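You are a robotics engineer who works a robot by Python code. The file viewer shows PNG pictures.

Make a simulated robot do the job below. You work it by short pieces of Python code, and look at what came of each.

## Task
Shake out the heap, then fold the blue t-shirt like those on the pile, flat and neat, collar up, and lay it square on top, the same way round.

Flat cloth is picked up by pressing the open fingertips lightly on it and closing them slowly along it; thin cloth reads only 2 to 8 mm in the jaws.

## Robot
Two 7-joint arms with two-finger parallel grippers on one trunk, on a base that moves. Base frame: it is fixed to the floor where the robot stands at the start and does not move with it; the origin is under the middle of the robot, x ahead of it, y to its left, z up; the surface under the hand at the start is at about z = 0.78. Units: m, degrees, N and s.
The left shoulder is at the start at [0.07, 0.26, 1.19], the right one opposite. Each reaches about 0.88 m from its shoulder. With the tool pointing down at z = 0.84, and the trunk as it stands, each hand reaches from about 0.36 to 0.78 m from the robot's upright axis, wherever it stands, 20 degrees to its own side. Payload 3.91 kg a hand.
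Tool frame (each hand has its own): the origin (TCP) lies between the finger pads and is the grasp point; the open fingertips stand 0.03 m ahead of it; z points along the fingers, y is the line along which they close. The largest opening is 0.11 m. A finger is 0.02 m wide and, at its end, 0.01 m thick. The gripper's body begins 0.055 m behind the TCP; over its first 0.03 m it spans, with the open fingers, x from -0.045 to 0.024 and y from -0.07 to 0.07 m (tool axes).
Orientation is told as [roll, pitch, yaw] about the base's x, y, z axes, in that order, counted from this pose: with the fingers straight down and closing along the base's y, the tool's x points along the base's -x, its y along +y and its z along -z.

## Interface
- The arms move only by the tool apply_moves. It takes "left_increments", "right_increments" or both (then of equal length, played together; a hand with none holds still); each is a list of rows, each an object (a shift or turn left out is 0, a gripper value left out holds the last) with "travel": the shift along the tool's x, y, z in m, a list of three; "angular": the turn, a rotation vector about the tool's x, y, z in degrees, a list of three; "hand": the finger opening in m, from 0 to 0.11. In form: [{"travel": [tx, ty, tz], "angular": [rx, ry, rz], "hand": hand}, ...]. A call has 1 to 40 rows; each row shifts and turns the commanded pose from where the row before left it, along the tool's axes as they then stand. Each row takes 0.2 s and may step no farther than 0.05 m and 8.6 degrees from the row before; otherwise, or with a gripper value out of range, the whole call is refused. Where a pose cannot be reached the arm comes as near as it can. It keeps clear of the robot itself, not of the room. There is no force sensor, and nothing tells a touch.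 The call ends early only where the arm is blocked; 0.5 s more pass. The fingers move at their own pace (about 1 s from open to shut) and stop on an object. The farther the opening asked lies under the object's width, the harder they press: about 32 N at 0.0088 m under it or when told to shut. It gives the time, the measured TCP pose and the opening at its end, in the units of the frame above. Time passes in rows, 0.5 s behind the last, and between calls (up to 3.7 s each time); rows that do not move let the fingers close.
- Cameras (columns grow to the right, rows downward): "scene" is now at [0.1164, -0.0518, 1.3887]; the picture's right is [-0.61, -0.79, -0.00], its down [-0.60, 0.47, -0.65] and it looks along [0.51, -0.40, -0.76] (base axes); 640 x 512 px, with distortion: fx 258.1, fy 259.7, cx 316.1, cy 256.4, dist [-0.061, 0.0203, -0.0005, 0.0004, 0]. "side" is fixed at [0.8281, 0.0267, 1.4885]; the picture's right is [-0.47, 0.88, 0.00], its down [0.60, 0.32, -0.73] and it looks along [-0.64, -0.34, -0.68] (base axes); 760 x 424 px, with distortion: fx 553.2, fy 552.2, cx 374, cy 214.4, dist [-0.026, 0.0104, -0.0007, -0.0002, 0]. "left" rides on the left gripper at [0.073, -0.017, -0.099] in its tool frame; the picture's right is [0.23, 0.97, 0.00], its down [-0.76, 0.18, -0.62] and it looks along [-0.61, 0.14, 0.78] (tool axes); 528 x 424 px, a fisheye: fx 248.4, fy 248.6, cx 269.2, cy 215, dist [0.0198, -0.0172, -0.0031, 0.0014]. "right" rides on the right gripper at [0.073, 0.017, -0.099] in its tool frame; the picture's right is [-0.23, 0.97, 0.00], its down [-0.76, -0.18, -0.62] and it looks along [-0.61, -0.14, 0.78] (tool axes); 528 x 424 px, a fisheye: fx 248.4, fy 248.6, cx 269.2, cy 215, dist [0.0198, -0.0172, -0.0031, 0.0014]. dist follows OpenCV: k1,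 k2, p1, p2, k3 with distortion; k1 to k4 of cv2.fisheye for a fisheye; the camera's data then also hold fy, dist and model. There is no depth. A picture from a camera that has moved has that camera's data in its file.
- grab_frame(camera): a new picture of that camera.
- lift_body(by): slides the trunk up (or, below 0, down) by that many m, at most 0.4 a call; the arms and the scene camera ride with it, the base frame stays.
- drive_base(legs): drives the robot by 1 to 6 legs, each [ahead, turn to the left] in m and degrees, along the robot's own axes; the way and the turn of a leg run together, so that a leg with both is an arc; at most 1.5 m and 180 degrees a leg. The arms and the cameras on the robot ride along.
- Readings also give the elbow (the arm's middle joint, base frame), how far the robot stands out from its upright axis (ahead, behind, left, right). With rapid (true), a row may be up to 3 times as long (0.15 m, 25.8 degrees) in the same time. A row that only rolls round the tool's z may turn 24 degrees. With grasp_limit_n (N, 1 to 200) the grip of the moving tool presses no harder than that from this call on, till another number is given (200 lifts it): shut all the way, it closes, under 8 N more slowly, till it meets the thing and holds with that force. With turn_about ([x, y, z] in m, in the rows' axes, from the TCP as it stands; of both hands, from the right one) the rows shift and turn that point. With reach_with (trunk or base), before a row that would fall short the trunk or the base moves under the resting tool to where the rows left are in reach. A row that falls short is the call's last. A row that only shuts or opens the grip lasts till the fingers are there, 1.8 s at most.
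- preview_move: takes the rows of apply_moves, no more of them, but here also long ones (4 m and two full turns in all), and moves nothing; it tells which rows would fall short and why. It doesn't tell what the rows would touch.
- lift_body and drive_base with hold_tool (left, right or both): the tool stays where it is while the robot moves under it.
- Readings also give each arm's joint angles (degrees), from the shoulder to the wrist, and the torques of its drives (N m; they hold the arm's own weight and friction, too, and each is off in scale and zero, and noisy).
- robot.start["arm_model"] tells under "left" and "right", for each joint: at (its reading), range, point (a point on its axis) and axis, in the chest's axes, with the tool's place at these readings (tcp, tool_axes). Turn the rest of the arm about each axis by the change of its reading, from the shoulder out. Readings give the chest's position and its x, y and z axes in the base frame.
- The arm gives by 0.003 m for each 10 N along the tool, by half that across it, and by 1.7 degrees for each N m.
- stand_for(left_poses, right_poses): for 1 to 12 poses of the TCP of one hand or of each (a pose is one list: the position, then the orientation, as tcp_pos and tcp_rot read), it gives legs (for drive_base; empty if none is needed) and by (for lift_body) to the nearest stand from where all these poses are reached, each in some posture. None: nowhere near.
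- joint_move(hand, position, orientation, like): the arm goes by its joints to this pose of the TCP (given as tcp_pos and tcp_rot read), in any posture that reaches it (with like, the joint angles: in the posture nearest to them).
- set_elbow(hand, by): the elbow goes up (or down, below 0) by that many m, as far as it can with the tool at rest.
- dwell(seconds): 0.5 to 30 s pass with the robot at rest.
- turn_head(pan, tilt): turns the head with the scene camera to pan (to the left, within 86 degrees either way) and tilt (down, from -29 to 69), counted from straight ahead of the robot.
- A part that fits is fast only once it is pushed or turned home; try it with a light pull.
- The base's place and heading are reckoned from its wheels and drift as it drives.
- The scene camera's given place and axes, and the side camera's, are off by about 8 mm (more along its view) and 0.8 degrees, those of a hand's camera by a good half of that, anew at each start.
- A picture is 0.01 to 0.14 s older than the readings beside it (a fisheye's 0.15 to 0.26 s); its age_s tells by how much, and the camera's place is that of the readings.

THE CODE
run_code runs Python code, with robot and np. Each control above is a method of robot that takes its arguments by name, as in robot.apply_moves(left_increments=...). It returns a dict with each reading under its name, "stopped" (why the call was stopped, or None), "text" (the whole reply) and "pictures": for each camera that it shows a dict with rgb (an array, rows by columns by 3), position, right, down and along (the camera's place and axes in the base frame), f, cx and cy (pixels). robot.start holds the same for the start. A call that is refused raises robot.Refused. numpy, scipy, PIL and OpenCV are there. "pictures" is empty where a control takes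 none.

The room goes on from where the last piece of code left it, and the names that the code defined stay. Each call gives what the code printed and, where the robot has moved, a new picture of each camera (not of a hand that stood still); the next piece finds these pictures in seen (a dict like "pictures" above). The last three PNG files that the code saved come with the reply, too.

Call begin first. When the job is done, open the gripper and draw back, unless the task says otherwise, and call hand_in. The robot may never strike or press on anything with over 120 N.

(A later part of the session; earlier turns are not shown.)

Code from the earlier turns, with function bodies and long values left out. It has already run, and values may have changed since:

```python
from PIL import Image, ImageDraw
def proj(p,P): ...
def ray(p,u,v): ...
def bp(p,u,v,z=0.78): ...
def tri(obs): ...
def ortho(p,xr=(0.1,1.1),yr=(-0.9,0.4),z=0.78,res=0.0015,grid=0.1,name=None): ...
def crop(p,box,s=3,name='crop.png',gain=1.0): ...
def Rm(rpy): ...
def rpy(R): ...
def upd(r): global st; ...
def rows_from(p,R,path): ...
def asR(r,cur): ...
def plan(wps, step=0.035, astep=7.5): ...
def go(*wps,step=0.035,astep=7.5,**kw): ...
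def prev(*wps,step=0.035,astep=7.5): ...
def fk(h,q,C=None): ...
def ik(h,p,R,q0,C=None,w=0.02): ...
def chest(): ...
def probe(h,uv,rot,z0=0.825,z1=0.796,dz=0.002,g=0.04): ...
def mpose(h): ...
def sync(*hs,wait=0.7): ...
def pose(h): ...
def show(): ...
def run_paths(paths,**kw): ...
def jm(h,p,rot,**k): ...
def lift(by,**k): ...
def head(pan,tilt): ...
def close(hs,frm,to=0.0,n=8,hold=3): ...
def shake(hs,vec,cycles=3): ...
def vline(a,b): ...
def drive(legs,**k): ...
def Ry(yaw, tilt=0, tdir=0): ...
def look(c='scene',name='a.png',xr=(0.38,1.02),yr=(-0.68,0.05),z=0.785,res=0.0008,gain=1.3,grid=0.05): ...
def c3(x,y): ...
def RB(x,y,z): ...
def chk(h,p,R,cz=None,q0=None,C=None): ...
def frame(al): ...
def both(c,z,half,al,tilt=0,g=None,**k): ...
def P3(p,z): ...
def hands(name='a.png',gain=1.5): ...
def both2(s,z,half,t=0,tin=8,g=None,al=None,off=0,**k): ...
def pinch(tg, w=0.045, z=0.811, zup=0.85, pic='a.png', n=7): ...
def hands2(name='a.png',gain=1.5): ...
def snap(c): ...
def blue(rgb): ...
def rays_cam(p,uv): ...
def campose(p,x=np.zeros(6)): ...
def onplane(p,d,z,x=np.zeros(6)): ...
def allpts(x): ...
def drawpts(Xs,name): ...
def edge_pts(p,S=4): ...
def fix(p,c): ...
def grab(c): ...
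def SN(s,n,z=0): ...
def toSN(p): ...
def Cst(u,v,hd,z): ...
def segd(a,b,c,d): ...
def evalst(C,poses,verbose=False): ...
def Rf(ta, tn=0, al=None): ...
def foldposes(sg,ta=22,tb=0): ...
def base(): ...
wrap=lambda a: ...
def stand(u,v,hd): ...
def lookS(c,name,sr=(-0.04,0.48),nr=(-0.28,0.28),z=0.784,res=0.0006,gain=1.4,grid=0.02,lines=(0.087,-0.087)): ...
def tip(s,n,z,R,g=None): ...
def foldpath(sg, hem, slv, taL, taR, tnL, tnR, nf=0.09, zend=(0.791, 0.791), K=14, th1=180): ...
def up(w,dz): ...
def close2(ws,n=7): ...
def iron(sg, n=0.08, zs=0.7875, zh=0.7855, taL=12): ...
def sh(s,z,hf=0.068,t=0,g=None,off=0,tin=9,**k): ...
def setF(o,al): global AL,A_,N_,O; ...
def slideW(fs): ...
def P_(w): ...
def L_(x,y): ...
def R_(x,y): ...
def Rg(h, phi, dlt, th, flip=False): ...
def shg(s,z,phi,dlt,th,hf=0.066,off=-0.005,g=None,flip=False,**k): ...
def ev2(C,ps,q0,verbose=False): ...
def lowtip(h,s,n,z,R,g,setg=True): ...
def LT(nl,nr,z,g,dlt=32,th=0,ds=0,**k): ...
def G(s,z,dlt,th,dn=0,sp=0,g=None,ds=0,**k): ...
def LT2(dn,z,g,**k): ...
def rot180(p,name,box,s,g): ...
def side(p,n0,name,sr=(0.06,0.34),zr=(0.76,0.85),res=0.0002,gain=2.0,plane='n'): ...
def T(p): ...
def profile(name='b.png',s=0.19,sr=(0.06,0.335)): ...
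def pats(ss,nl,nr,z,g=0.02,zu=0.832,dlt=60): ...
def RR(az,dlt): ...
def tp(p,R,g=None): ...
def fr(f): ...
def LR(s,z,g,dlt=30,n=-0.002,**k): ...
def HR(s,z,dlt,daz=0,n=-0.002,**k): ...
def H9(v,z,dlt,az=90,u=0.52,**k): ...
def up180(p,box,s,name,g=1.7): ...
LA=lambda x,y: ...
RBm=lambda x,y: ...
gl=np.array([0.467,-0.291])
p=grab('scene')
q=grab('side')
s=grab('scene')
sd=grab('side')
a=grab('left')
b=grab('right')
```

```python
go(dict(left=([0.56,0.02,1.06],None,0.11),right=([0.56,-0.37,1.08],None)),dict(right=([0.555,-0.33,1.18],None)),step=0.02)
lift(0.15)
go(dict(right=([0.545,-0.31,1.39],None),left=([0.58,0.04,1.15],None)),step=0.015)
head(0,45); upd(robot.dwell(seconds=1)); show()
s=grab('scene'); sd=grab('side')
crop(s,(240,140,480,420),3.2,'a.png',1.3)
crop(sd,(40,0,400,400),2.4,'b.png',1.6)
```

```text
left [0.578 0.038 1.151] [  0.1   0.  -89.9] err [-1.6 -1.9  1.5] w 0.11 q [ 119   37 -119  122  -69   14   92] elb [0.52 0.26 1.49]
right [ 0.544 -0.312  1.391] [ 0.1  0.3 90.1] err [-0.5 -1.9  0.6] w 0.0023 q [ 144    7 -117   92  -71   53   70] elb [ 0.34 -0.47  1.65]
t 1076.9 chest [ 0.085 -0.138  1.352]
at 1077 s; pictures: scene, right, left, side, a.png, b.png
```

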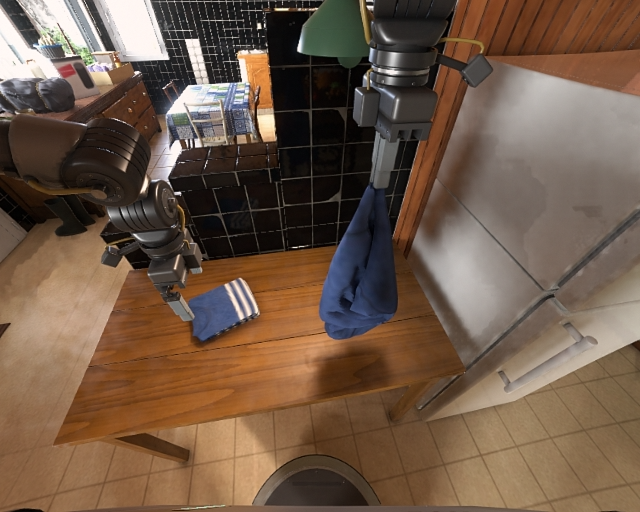

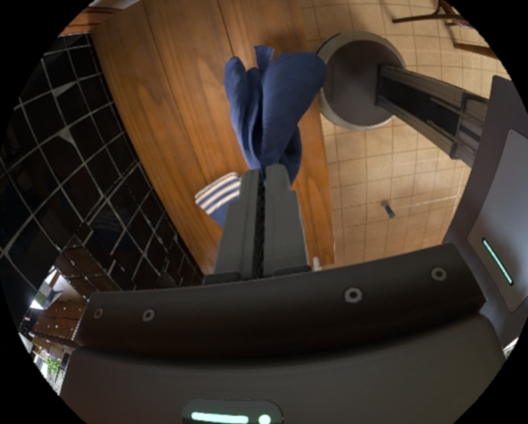

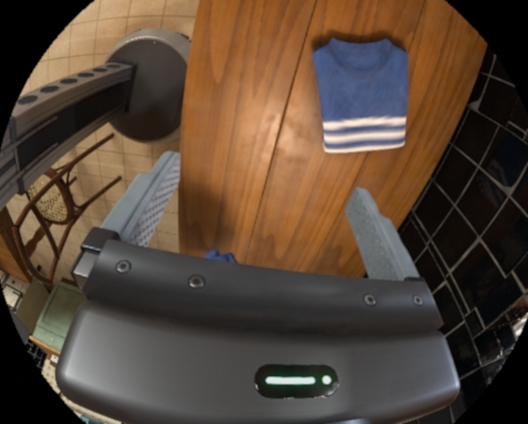

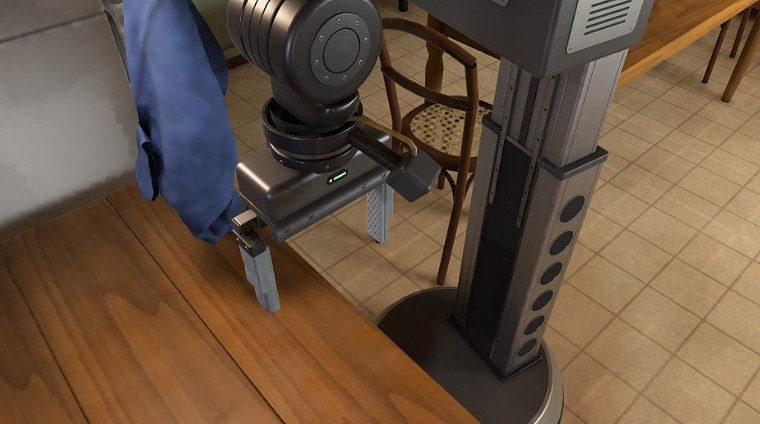

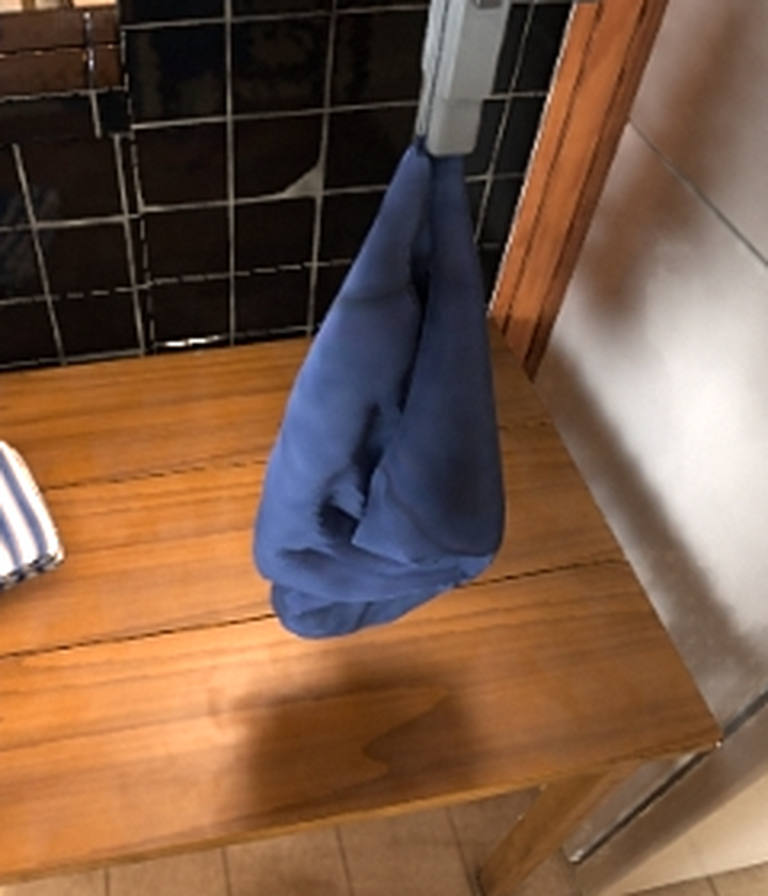

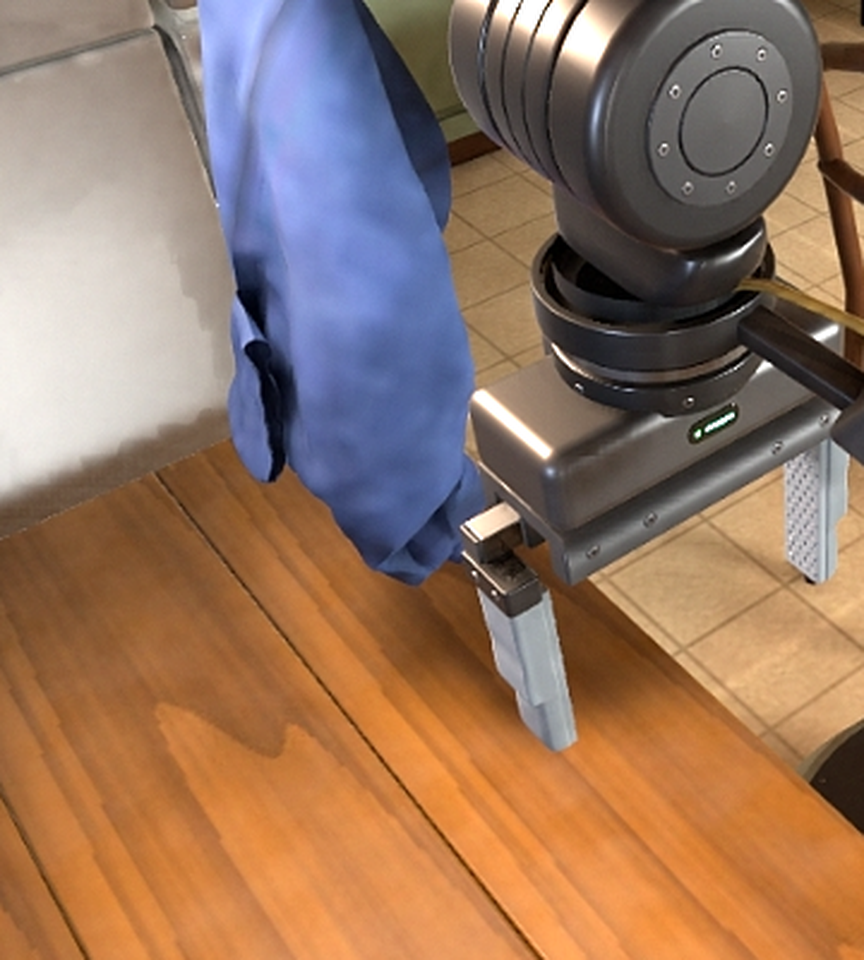

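```python
go(dict(right=([0.535,-0.31,1.42],None)),step=0.015)
shake('right',[0,0,-0.10],3)
sync()
shake('right',[0.0,0.09,-0.01],3)
upd(robot.dwell(seconds=3)); sync(); show()
s=grab('scene'); sd=grab('side')
crop(s,(240,140,480,420),3.2,'a.png',1.5)
crop(sd,(40,0,400,400),2.4,'b.png',1.6)
```

```text
off right [-0.001 -0.001 -0.005] 0.1
  off right [-0.007 -0.012  0.009] 1.0
left [0.579 0.039 1.15 ] [  0.    0.  -89.9] err [0. 0. 0.] w 0.11 q [ 119   37 -119  122  -69   13   92] elb [0.52 0.26 1.49]
right [ 0.53  -0.309  1.423] [ 0.1  0.3 90.1] err [0. 0. 0.] w 0.0026 q [ 150    6 -121   91  -68   59   69] elb [ 0.31 -0.46  1.67]
t 1090.4 chest [ 0.086 -0.139  1.351]
at 1092 s; pictures: scene, right, side, a.png, b.png
```

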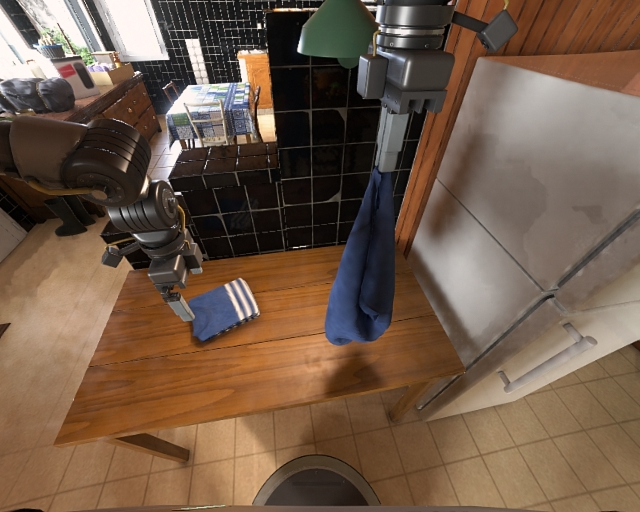

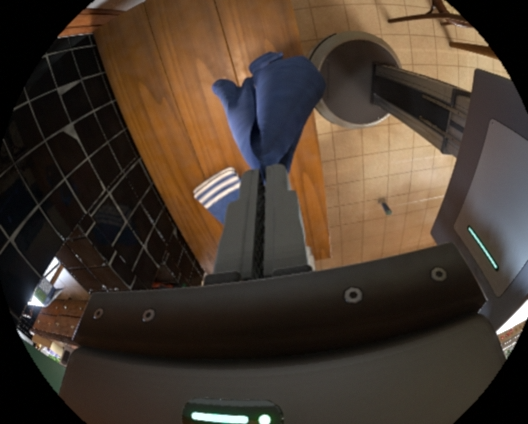

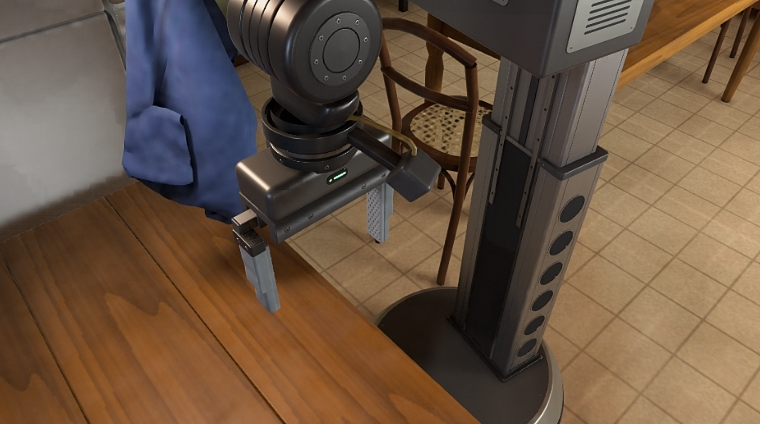

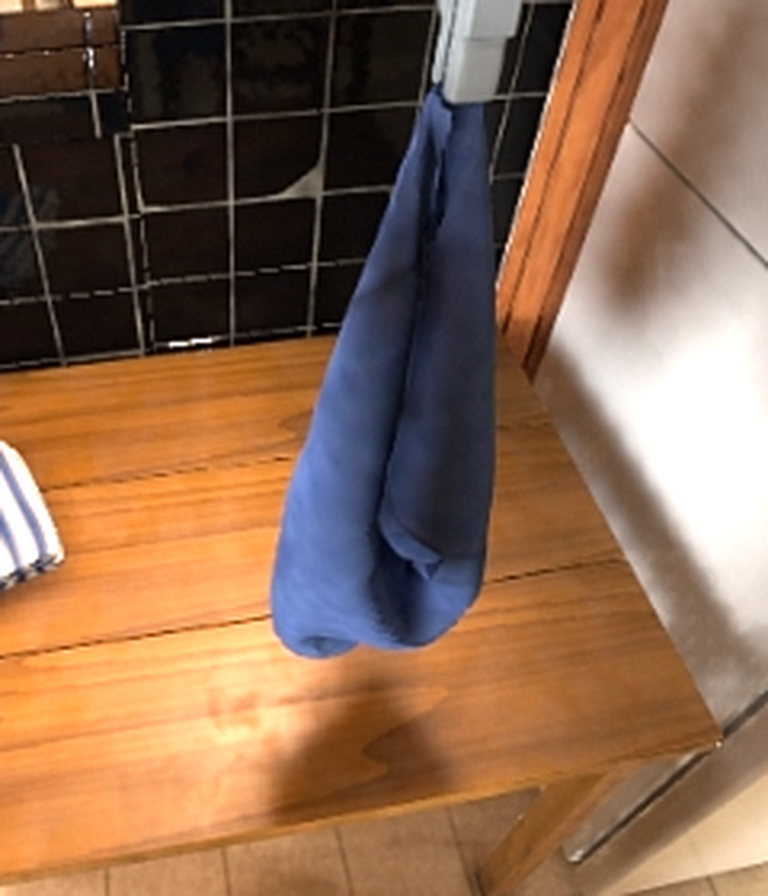

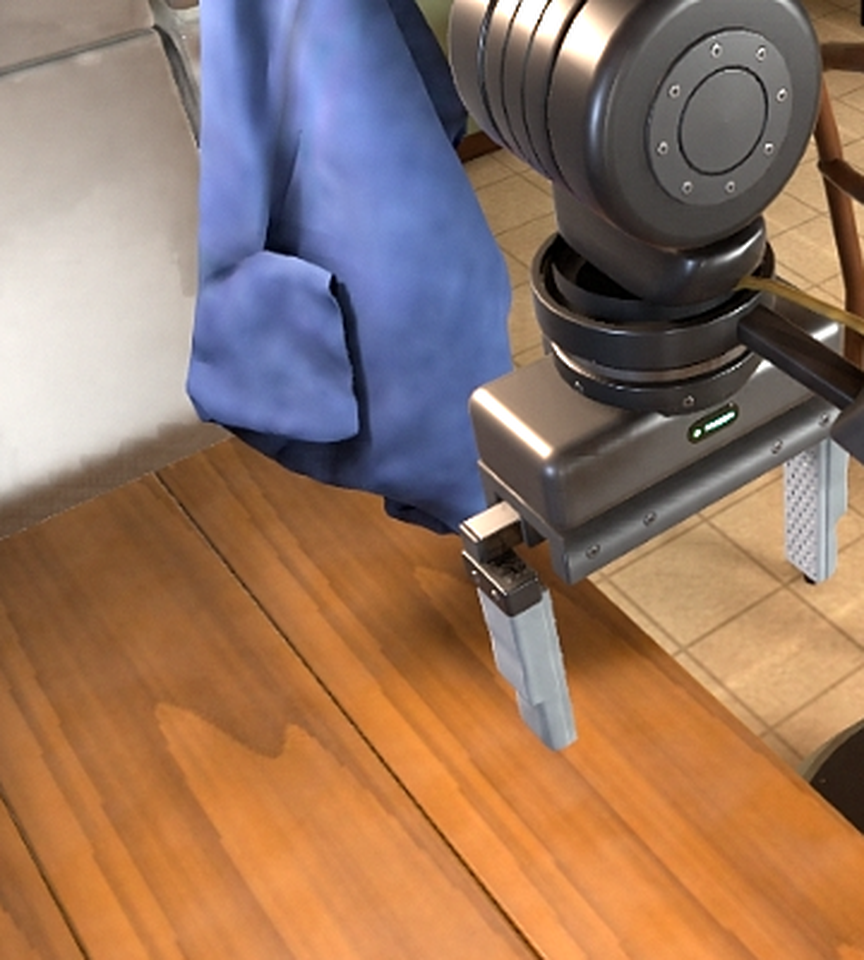

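```python
pr=grab('right'); X=bp(pr,385,207,0.02); print('floor thing',X.round(3))
crop(pr,(345,170,425,245),5,'c.png',1.4)
for c in robot.start['pictures']:
    p=fix(T(robot.start['pictures'][c]),c); print(c,proj(p,X).round(0))
print('side now',proj(grab('side'),X).round(0))
setF([0.53,-0.31],0)
W=dict(left=([0.44,-0.10,1.12],Ry(-60-90,60,-60),0.11))
W=dict(left=([0.44,-0.12,1.12],Rg('left',70,30,90),0.11))
print(rpy(W['left'][1]),W['left'][1].round(2))
prev(W)
```

```text
floor thing [-0.146  0.89   0.02 ]
scene [-10000. -10000.]
right [502.  33.]
left [434.  94.]
side [886. 672.]
side now [886. 672.]
[  0. -40. -90.] [[ 0.    1.   -0.  ]
 [ 0.77 -0.   -0.64]
 [-0.64  0.   -0.77]]
left hand would fall short: row 7 (row 7: joint 3, 4 at its end (1 is at the shoulder); short by 0.011 m and 2.0 degrees; the last pose is in reach with the trunk moved by 0.05 m; with reach_with the robot looks for a place from which the rows are in reach)
at 1092 s; pictures: scene, side, c.png
```

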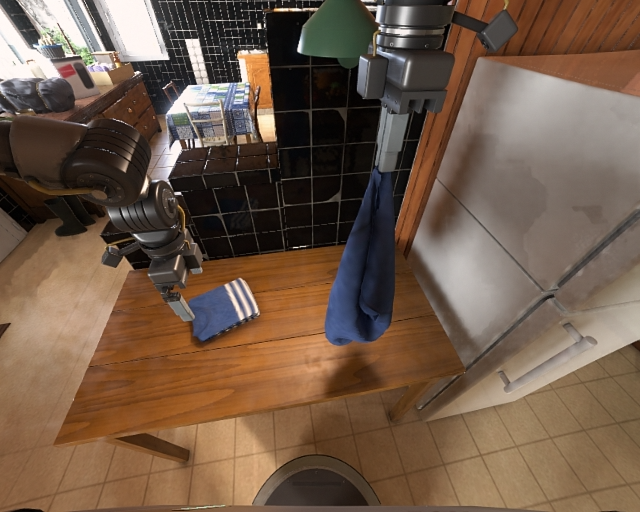

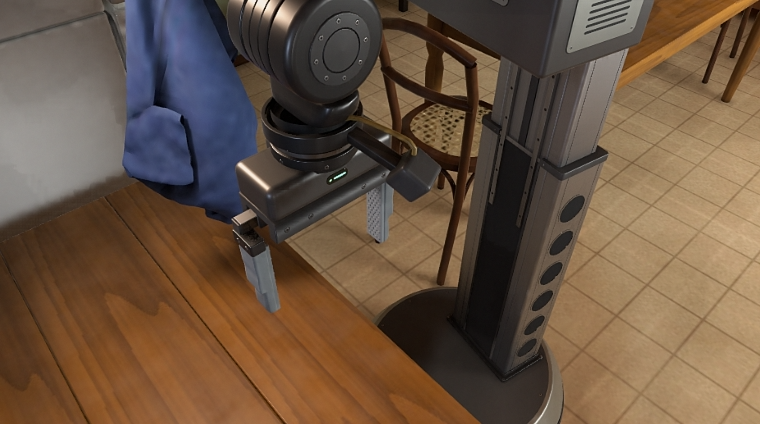

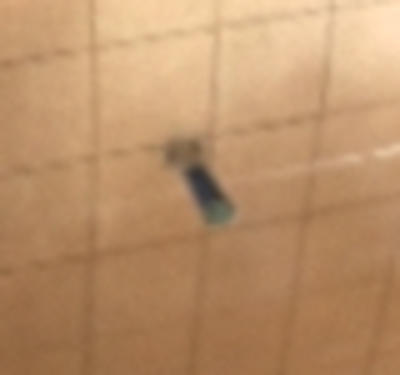

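```python
p0=robot.start['pictures']['left']; crop(p0,(384,44,484,144),5,'c.png',1.3)
go(dict(left=([0.53,-0.10,1.12],Rg('left',90,15,90),0.11)))
upd(robot.dwell(seconds=0.7)); show()
PL=grab('left'); crop(PL,(130,0,420,300),3.2,'a.png',1.8)
```

```text
left [ 0.531 -0.098  1.12 ] [  0.2 -75.1 -90.4] err [0.9 1.9 0.3] w 0.11 q [  75   58 -108  125    1    9   63] elb [0.46 0.37 1.29]
right [ 0.53  -0.309  1.423] [ 0.1  0.3 90.1] err [-0.1  0.1  0.1] w 0.0026 q [ 150    6 -121   90  -69   59   69] elb [ 0.3  -0.45  1.67]
t 1095.4 chest [ 0.086 -0.14   1.35 ]
at 1095 s; pictures: scene, left, side, c.png, a.png
```

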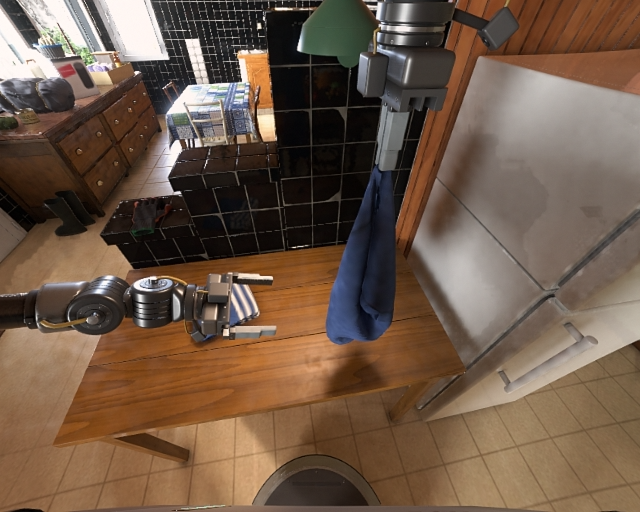

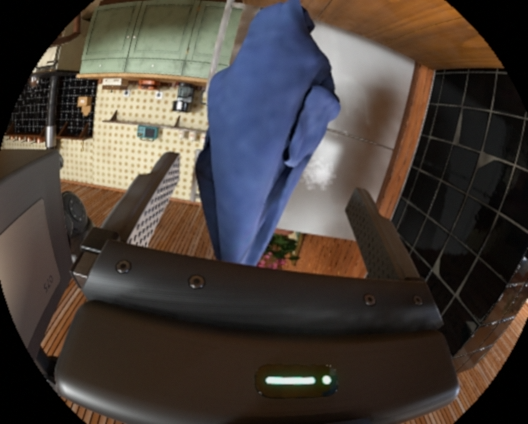

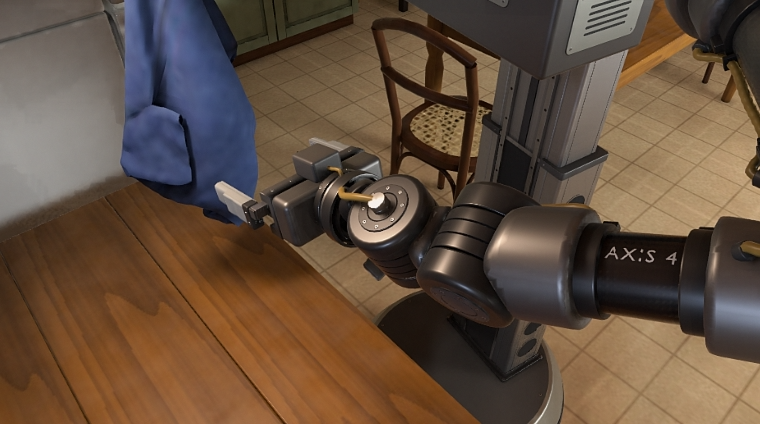

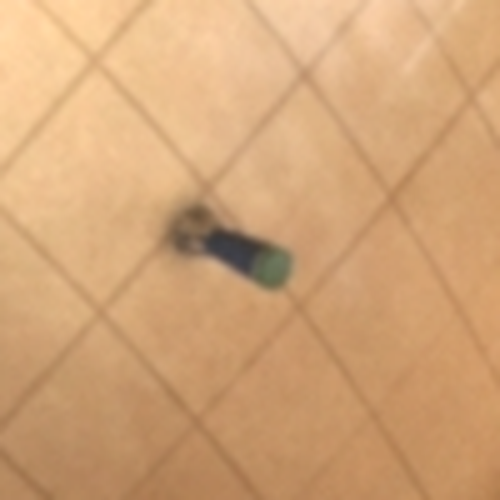

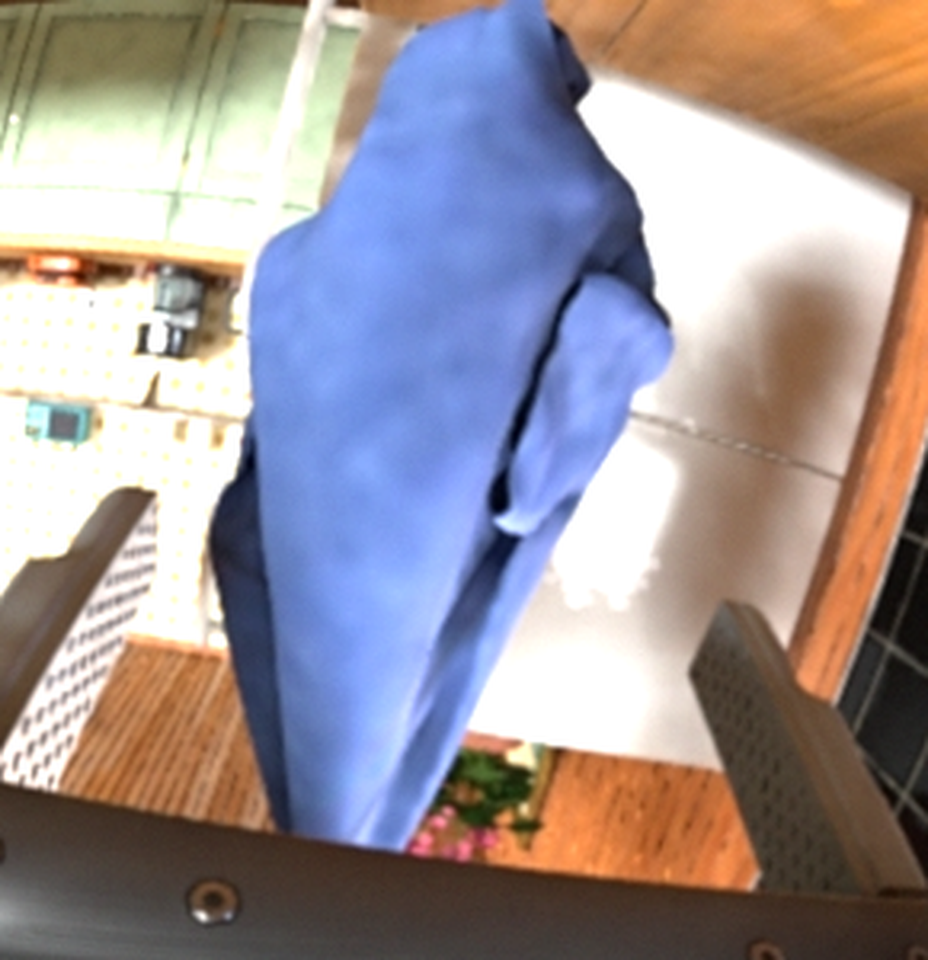

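```python
W=dict(right=([0.53,-0.309,1.423],[0,0,20]))
r=prev(W)
if 'short' not in r['text']:
    go(W,astep=6)
    go(dict(left=([0.51,-0.11,1.17],Rg('left',90,5,90),0.11)))
    upd(robot.dwell(seconds=2)); show()
    PL=grab('left'); up180(PL,(130,0,420,300),3.2,'a.png',1.8)
    s=grab('scene'); crop(s,(240,140,480,420),3.2,'b.png',1.5)
```

```text
every row is in reach
left [ 0.51  -0.108  1.171] [  0.7 -84.9 -90.8] err [-0.1  1.6  0.5] w 0.11 q [  73   59 -106  130    8    9   63] elb [0.46 0.37 1.28]
right [ 0.533 -0.312  1.42 ] [ 0.1  0.1 19.8] err [ 3.3 -2.7 -2.9] w 0.0022 q [ 147    7 -118   90  -73   57  138] elb [ 0.32 -0.46  1.66]
t 1102.3 chest [ 0.085 -0.139  1.351]
at 1102 s; pictures: scene, right, left, side, a.png, b.png
```

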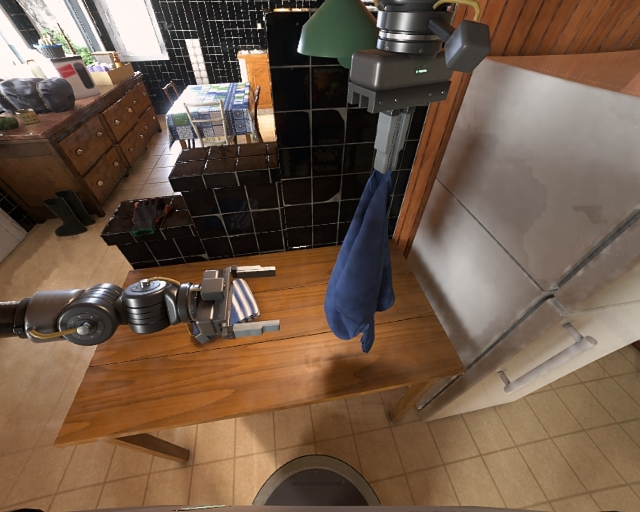

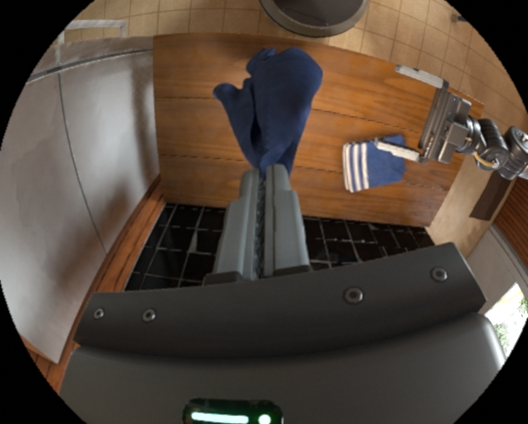

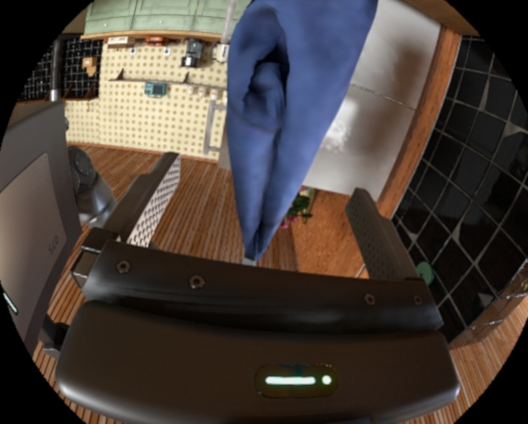

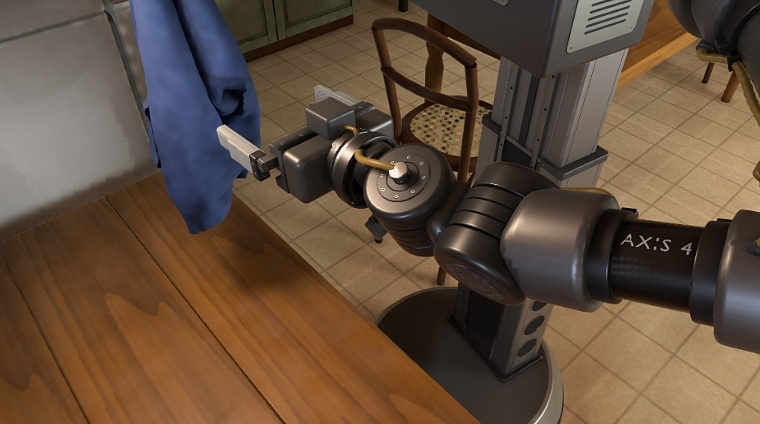

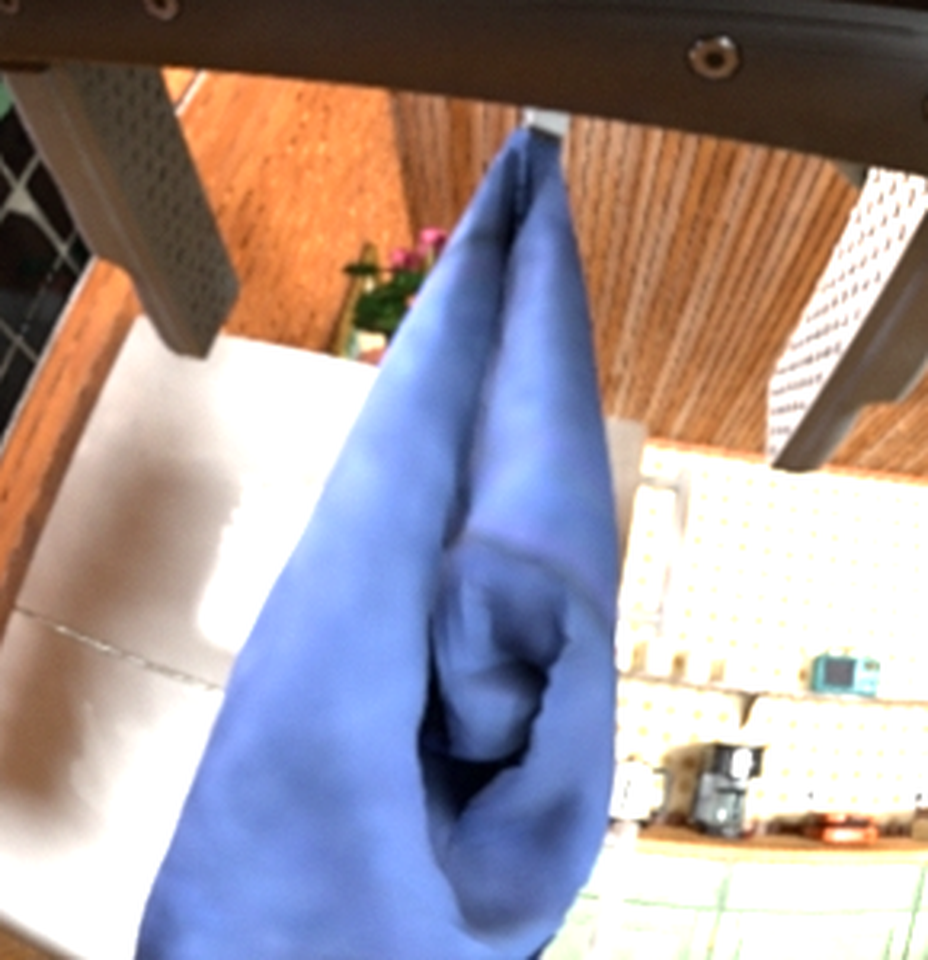

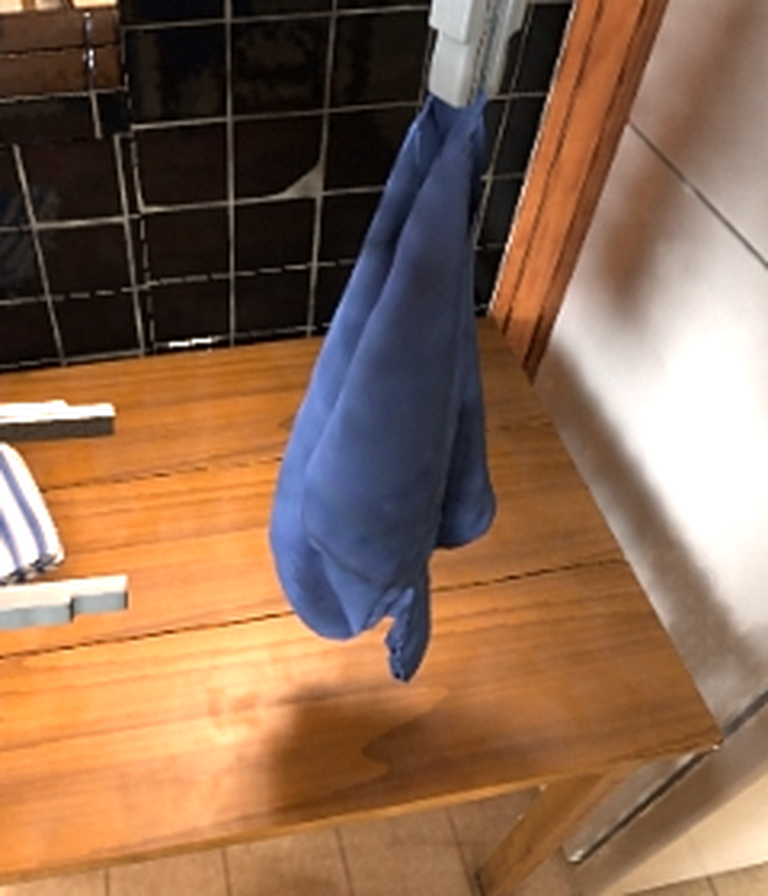

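```python
V1=PL
go(dict(left=([0.505,-0.16,1.12],Rg('left',90,-12,90),0.11)))
upd(robot.dwell(seconds=1)); V2=grab('left'); f2=up180(V2,(130,0,420,300),3.2,'a.png',1.9)
go(dict(left=([0.56,-0.16,1.12],Rg('left',105,-12,90),0.11)))
upd(robot.dwell(seconds=1)); V3=grab('left'); f3=up180(V3,(130,0,420,300),3.2,'b.png',1.9); show()
```

```text
left [ 0.561 -0.16   1.122] [179.6 -62.9  90.4] err [1.4 0.5 1.8] w 0.11 q [ 49  38 -97  99  39  37  64] elb [0.47 0.27 1.14]
right [ 0.533 -0.312  1.42 ] [ 0.1  0.1 19.8] err [ 3.3 -2.7 -2.9] w 0.0022 q [ 148    7 -118   90  -73   57  137] elb [ 0.32 -0.46  1.66]
t 1106.6 chest [ 0.085 -0.14   1.351]
at 1107 s; pictures: scene, left, side, a.png, b.png
```

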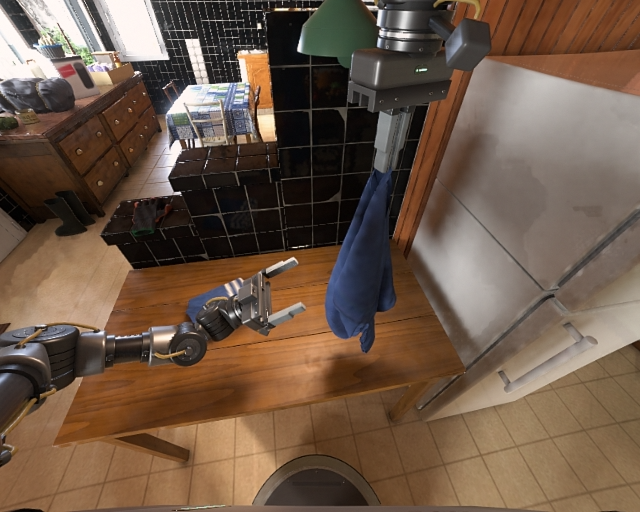

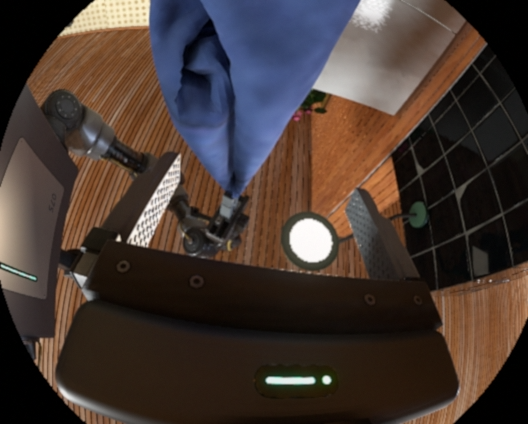

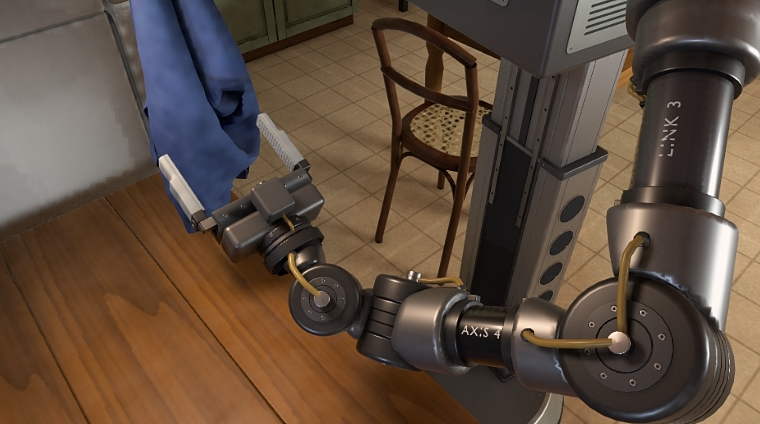

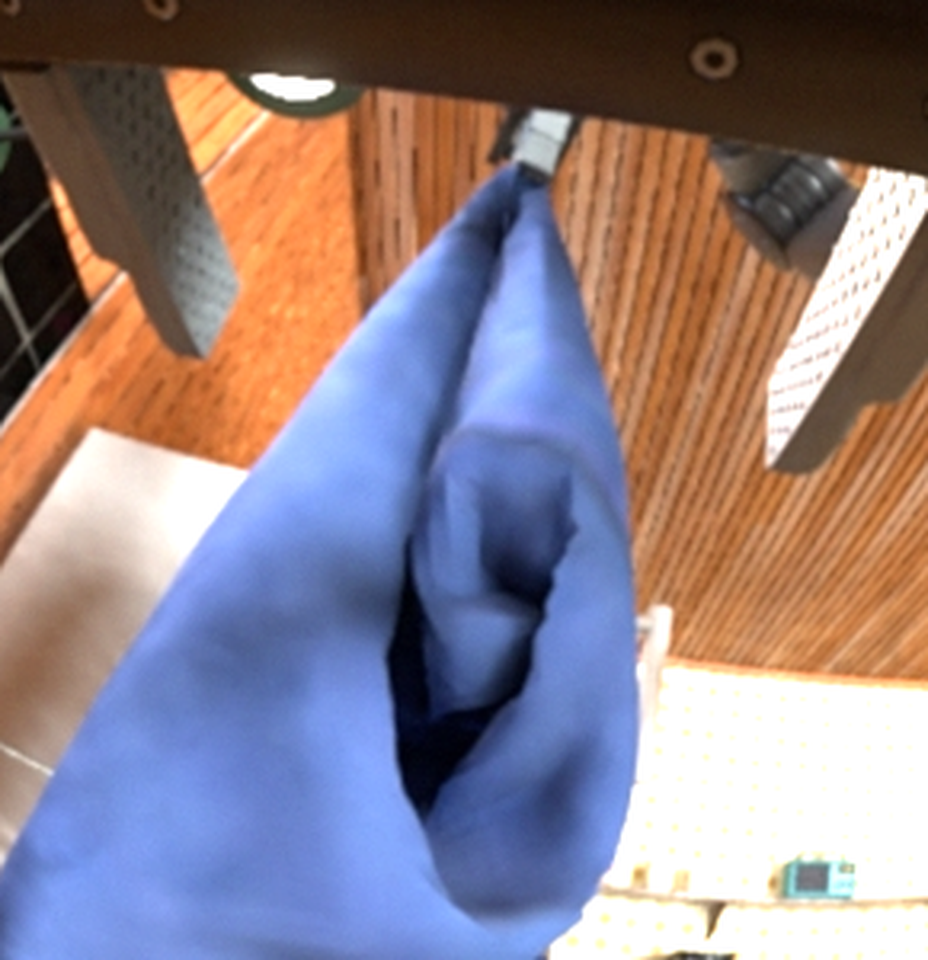

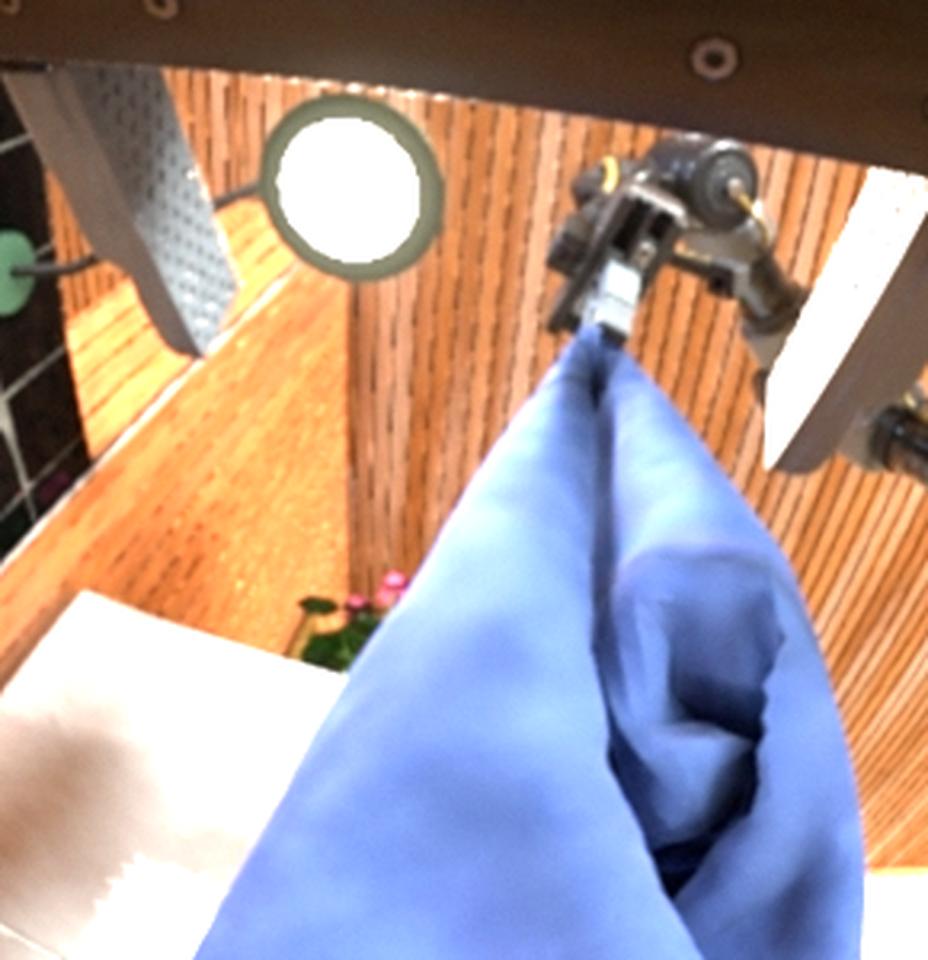

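```python
go(dict(left=([0.52,-0.10,1.08],Rg('left',90,5,90),0.11)),dict(left=([0.50,-0.12,0.96],Rg('left',90,10,90),0.11)))
go(dict(right=([0.53,-0.309,1.423],[0,0,90])),astep=6)
upd(robot.dwell(seconds=2)); V2=grab('left'); f2=up180(V2,(130,0,420,300),3.2,'a.png',1.7); show()
s=grab('scene'); crop(s,(240,140,480,420),3.2,'b.png',1.5)
```

```text
off right [ 0.005 -0.001 -0.005] 0.5
left [ 0.498 -0.12   0.963] [  0.  -80.  -90.3] err [-1.7 -0.4  3. ] w 0.11 q [  54   46 -113  106   18   17   47] elb [0.46 0.31 1.17]
right [ 0.535 -0.31   1.418] [ 0.2 -0.1 89.6] err [ 5.1 -0.7 -5. ] w 0.0022 q [ 151    5 -125   92  -62   60   73] elb [ 0.3  -0.45  1.67]
t 1114.2 chest [ 0.085 -0.139  1.351]
at 1115 s; pictures: scene, right, left, side, a.png, b.png
```

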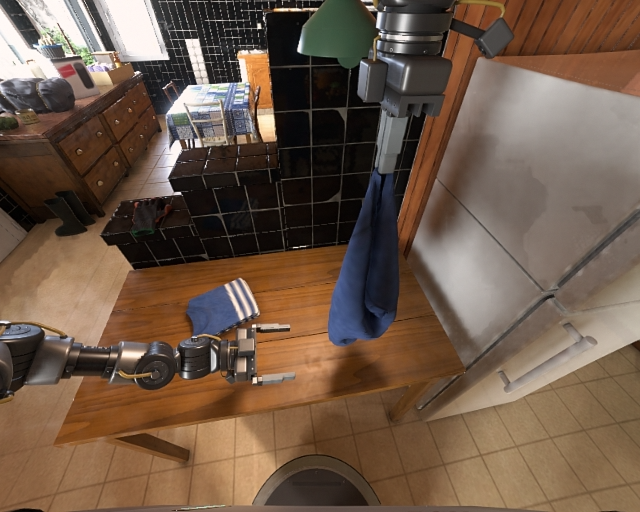

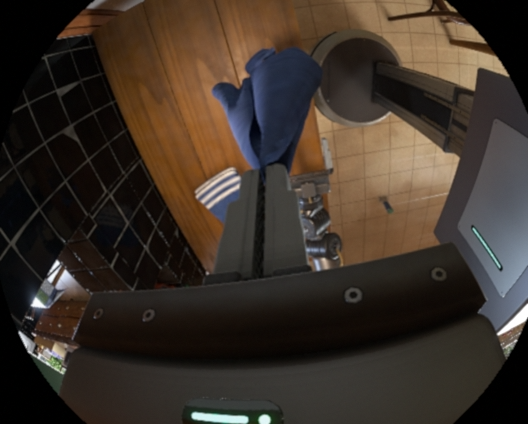

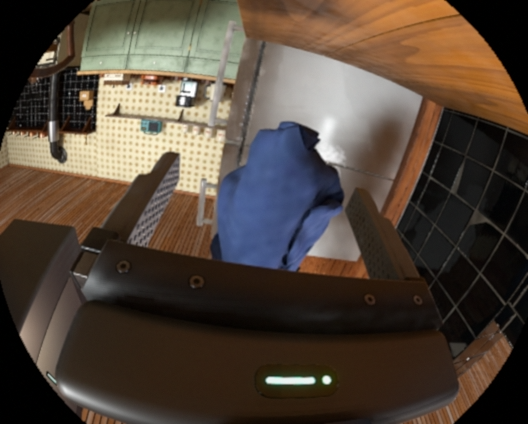

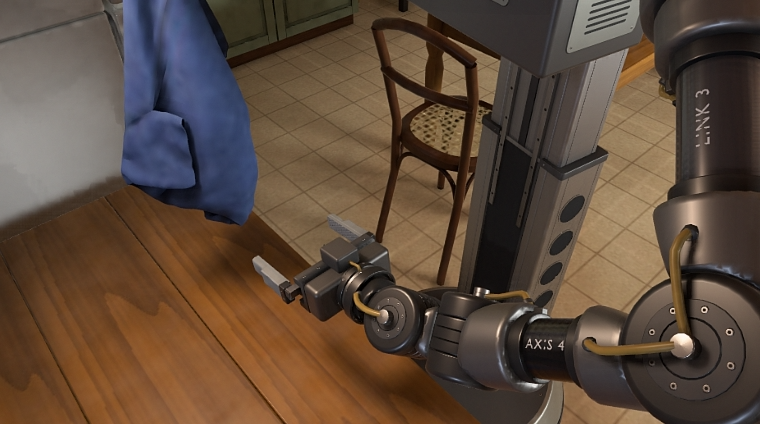

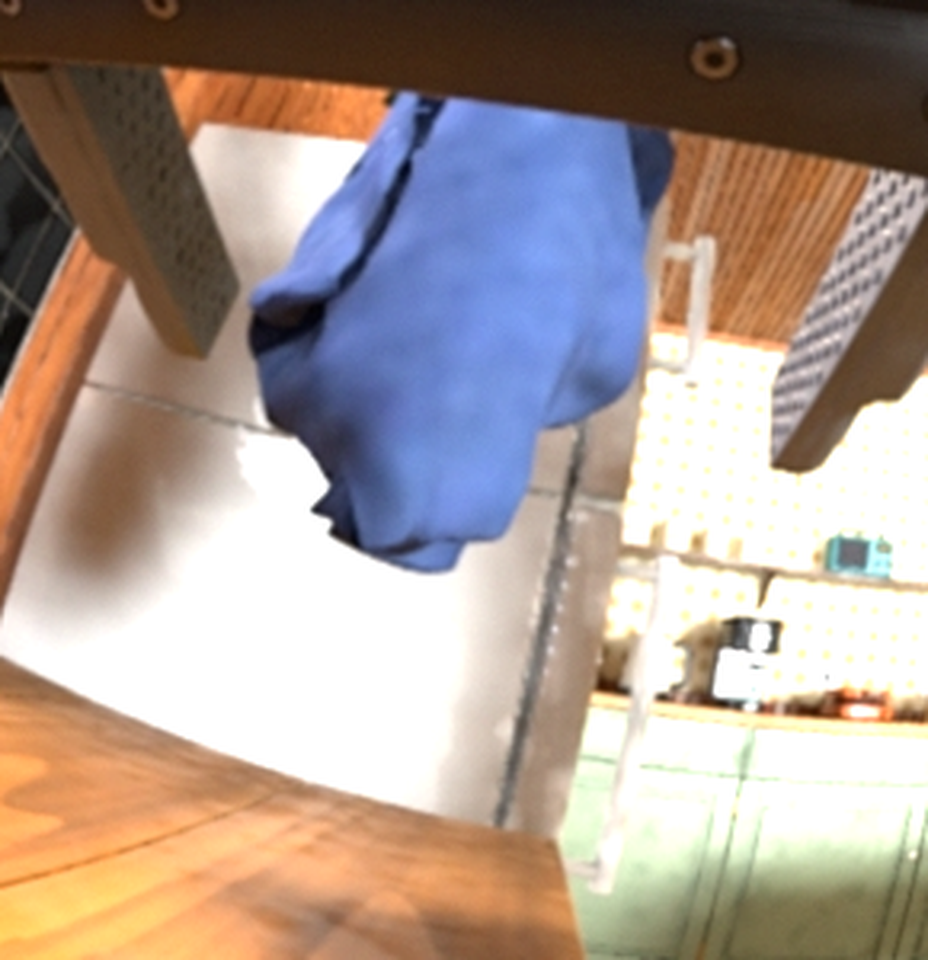

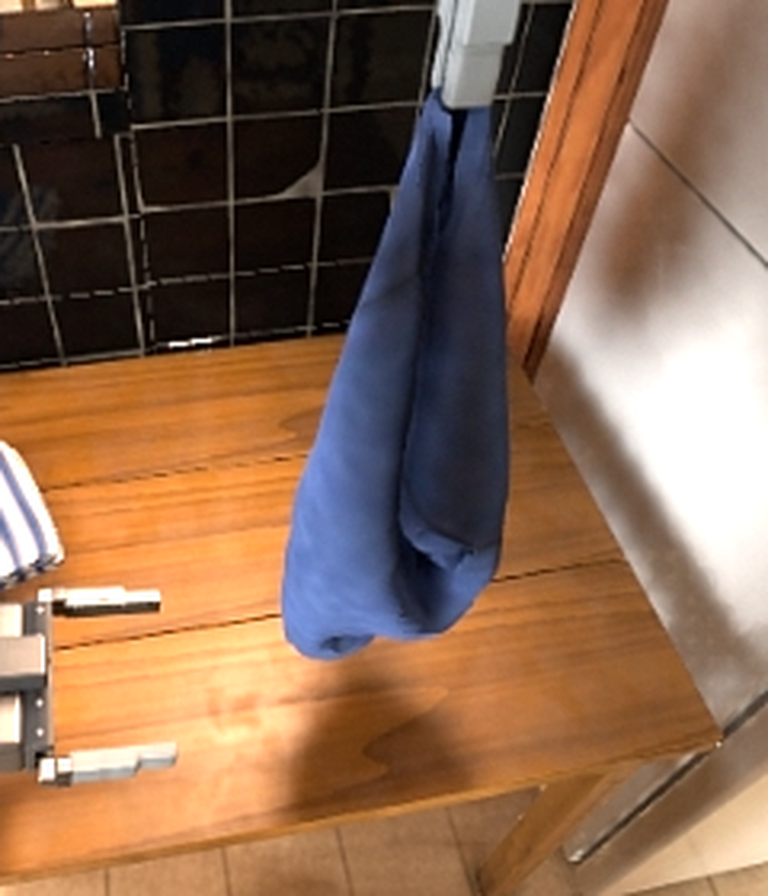

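```python
go(dict(left=([0.50,-0.04,0.97],None),right=([0.49,-0.27,1.37],[0,0,90])),step=0.015)
W=[dict(right=([0.49,-0.27,1.37],[0,0,180])),dict(right=([0.49,-0.27,1.37],[0,0,265]))]
r=prev(*W)
if 'short' not in r['text']:
    go(*W,astep=7)
    upd(robot.dwell(seconds=2.5)); V2=grab('left'); f2=up180(V2,(130,0,420,300),3.2,'a.png',1.7); show()
    s=grab('scene'); crop(s,(240,140,480,420),3.2,'b.png',1.5)
```

```text
off right [ 0.004 -0.001 -0.004] 0.5
every row is in reach
  off right [ 0.004 -0.001 -0.006] 0.2
left [ 0.499 -0.04   0.969] [  0.  -80.1 -90.1] err [-1.1 -0.  -0.9] w 0.11 q [  55   56 -115  106   17   27   46] elb [0.43 0.37 1.21]
right [ 0.494 -0.271  1.365] [  0.1   0.  -95.3] err [ 3.8 -0.9 -5.5] w 0.0022 q [ 152    6 -123  107  -46   52  -81] elb [ 0.3  -0.45  1.68]
t 1126.1 chest [ 0.085 -0.139  1.351]
at 1126 s; pictures: scene, right, left, side, a.png, b.png
```

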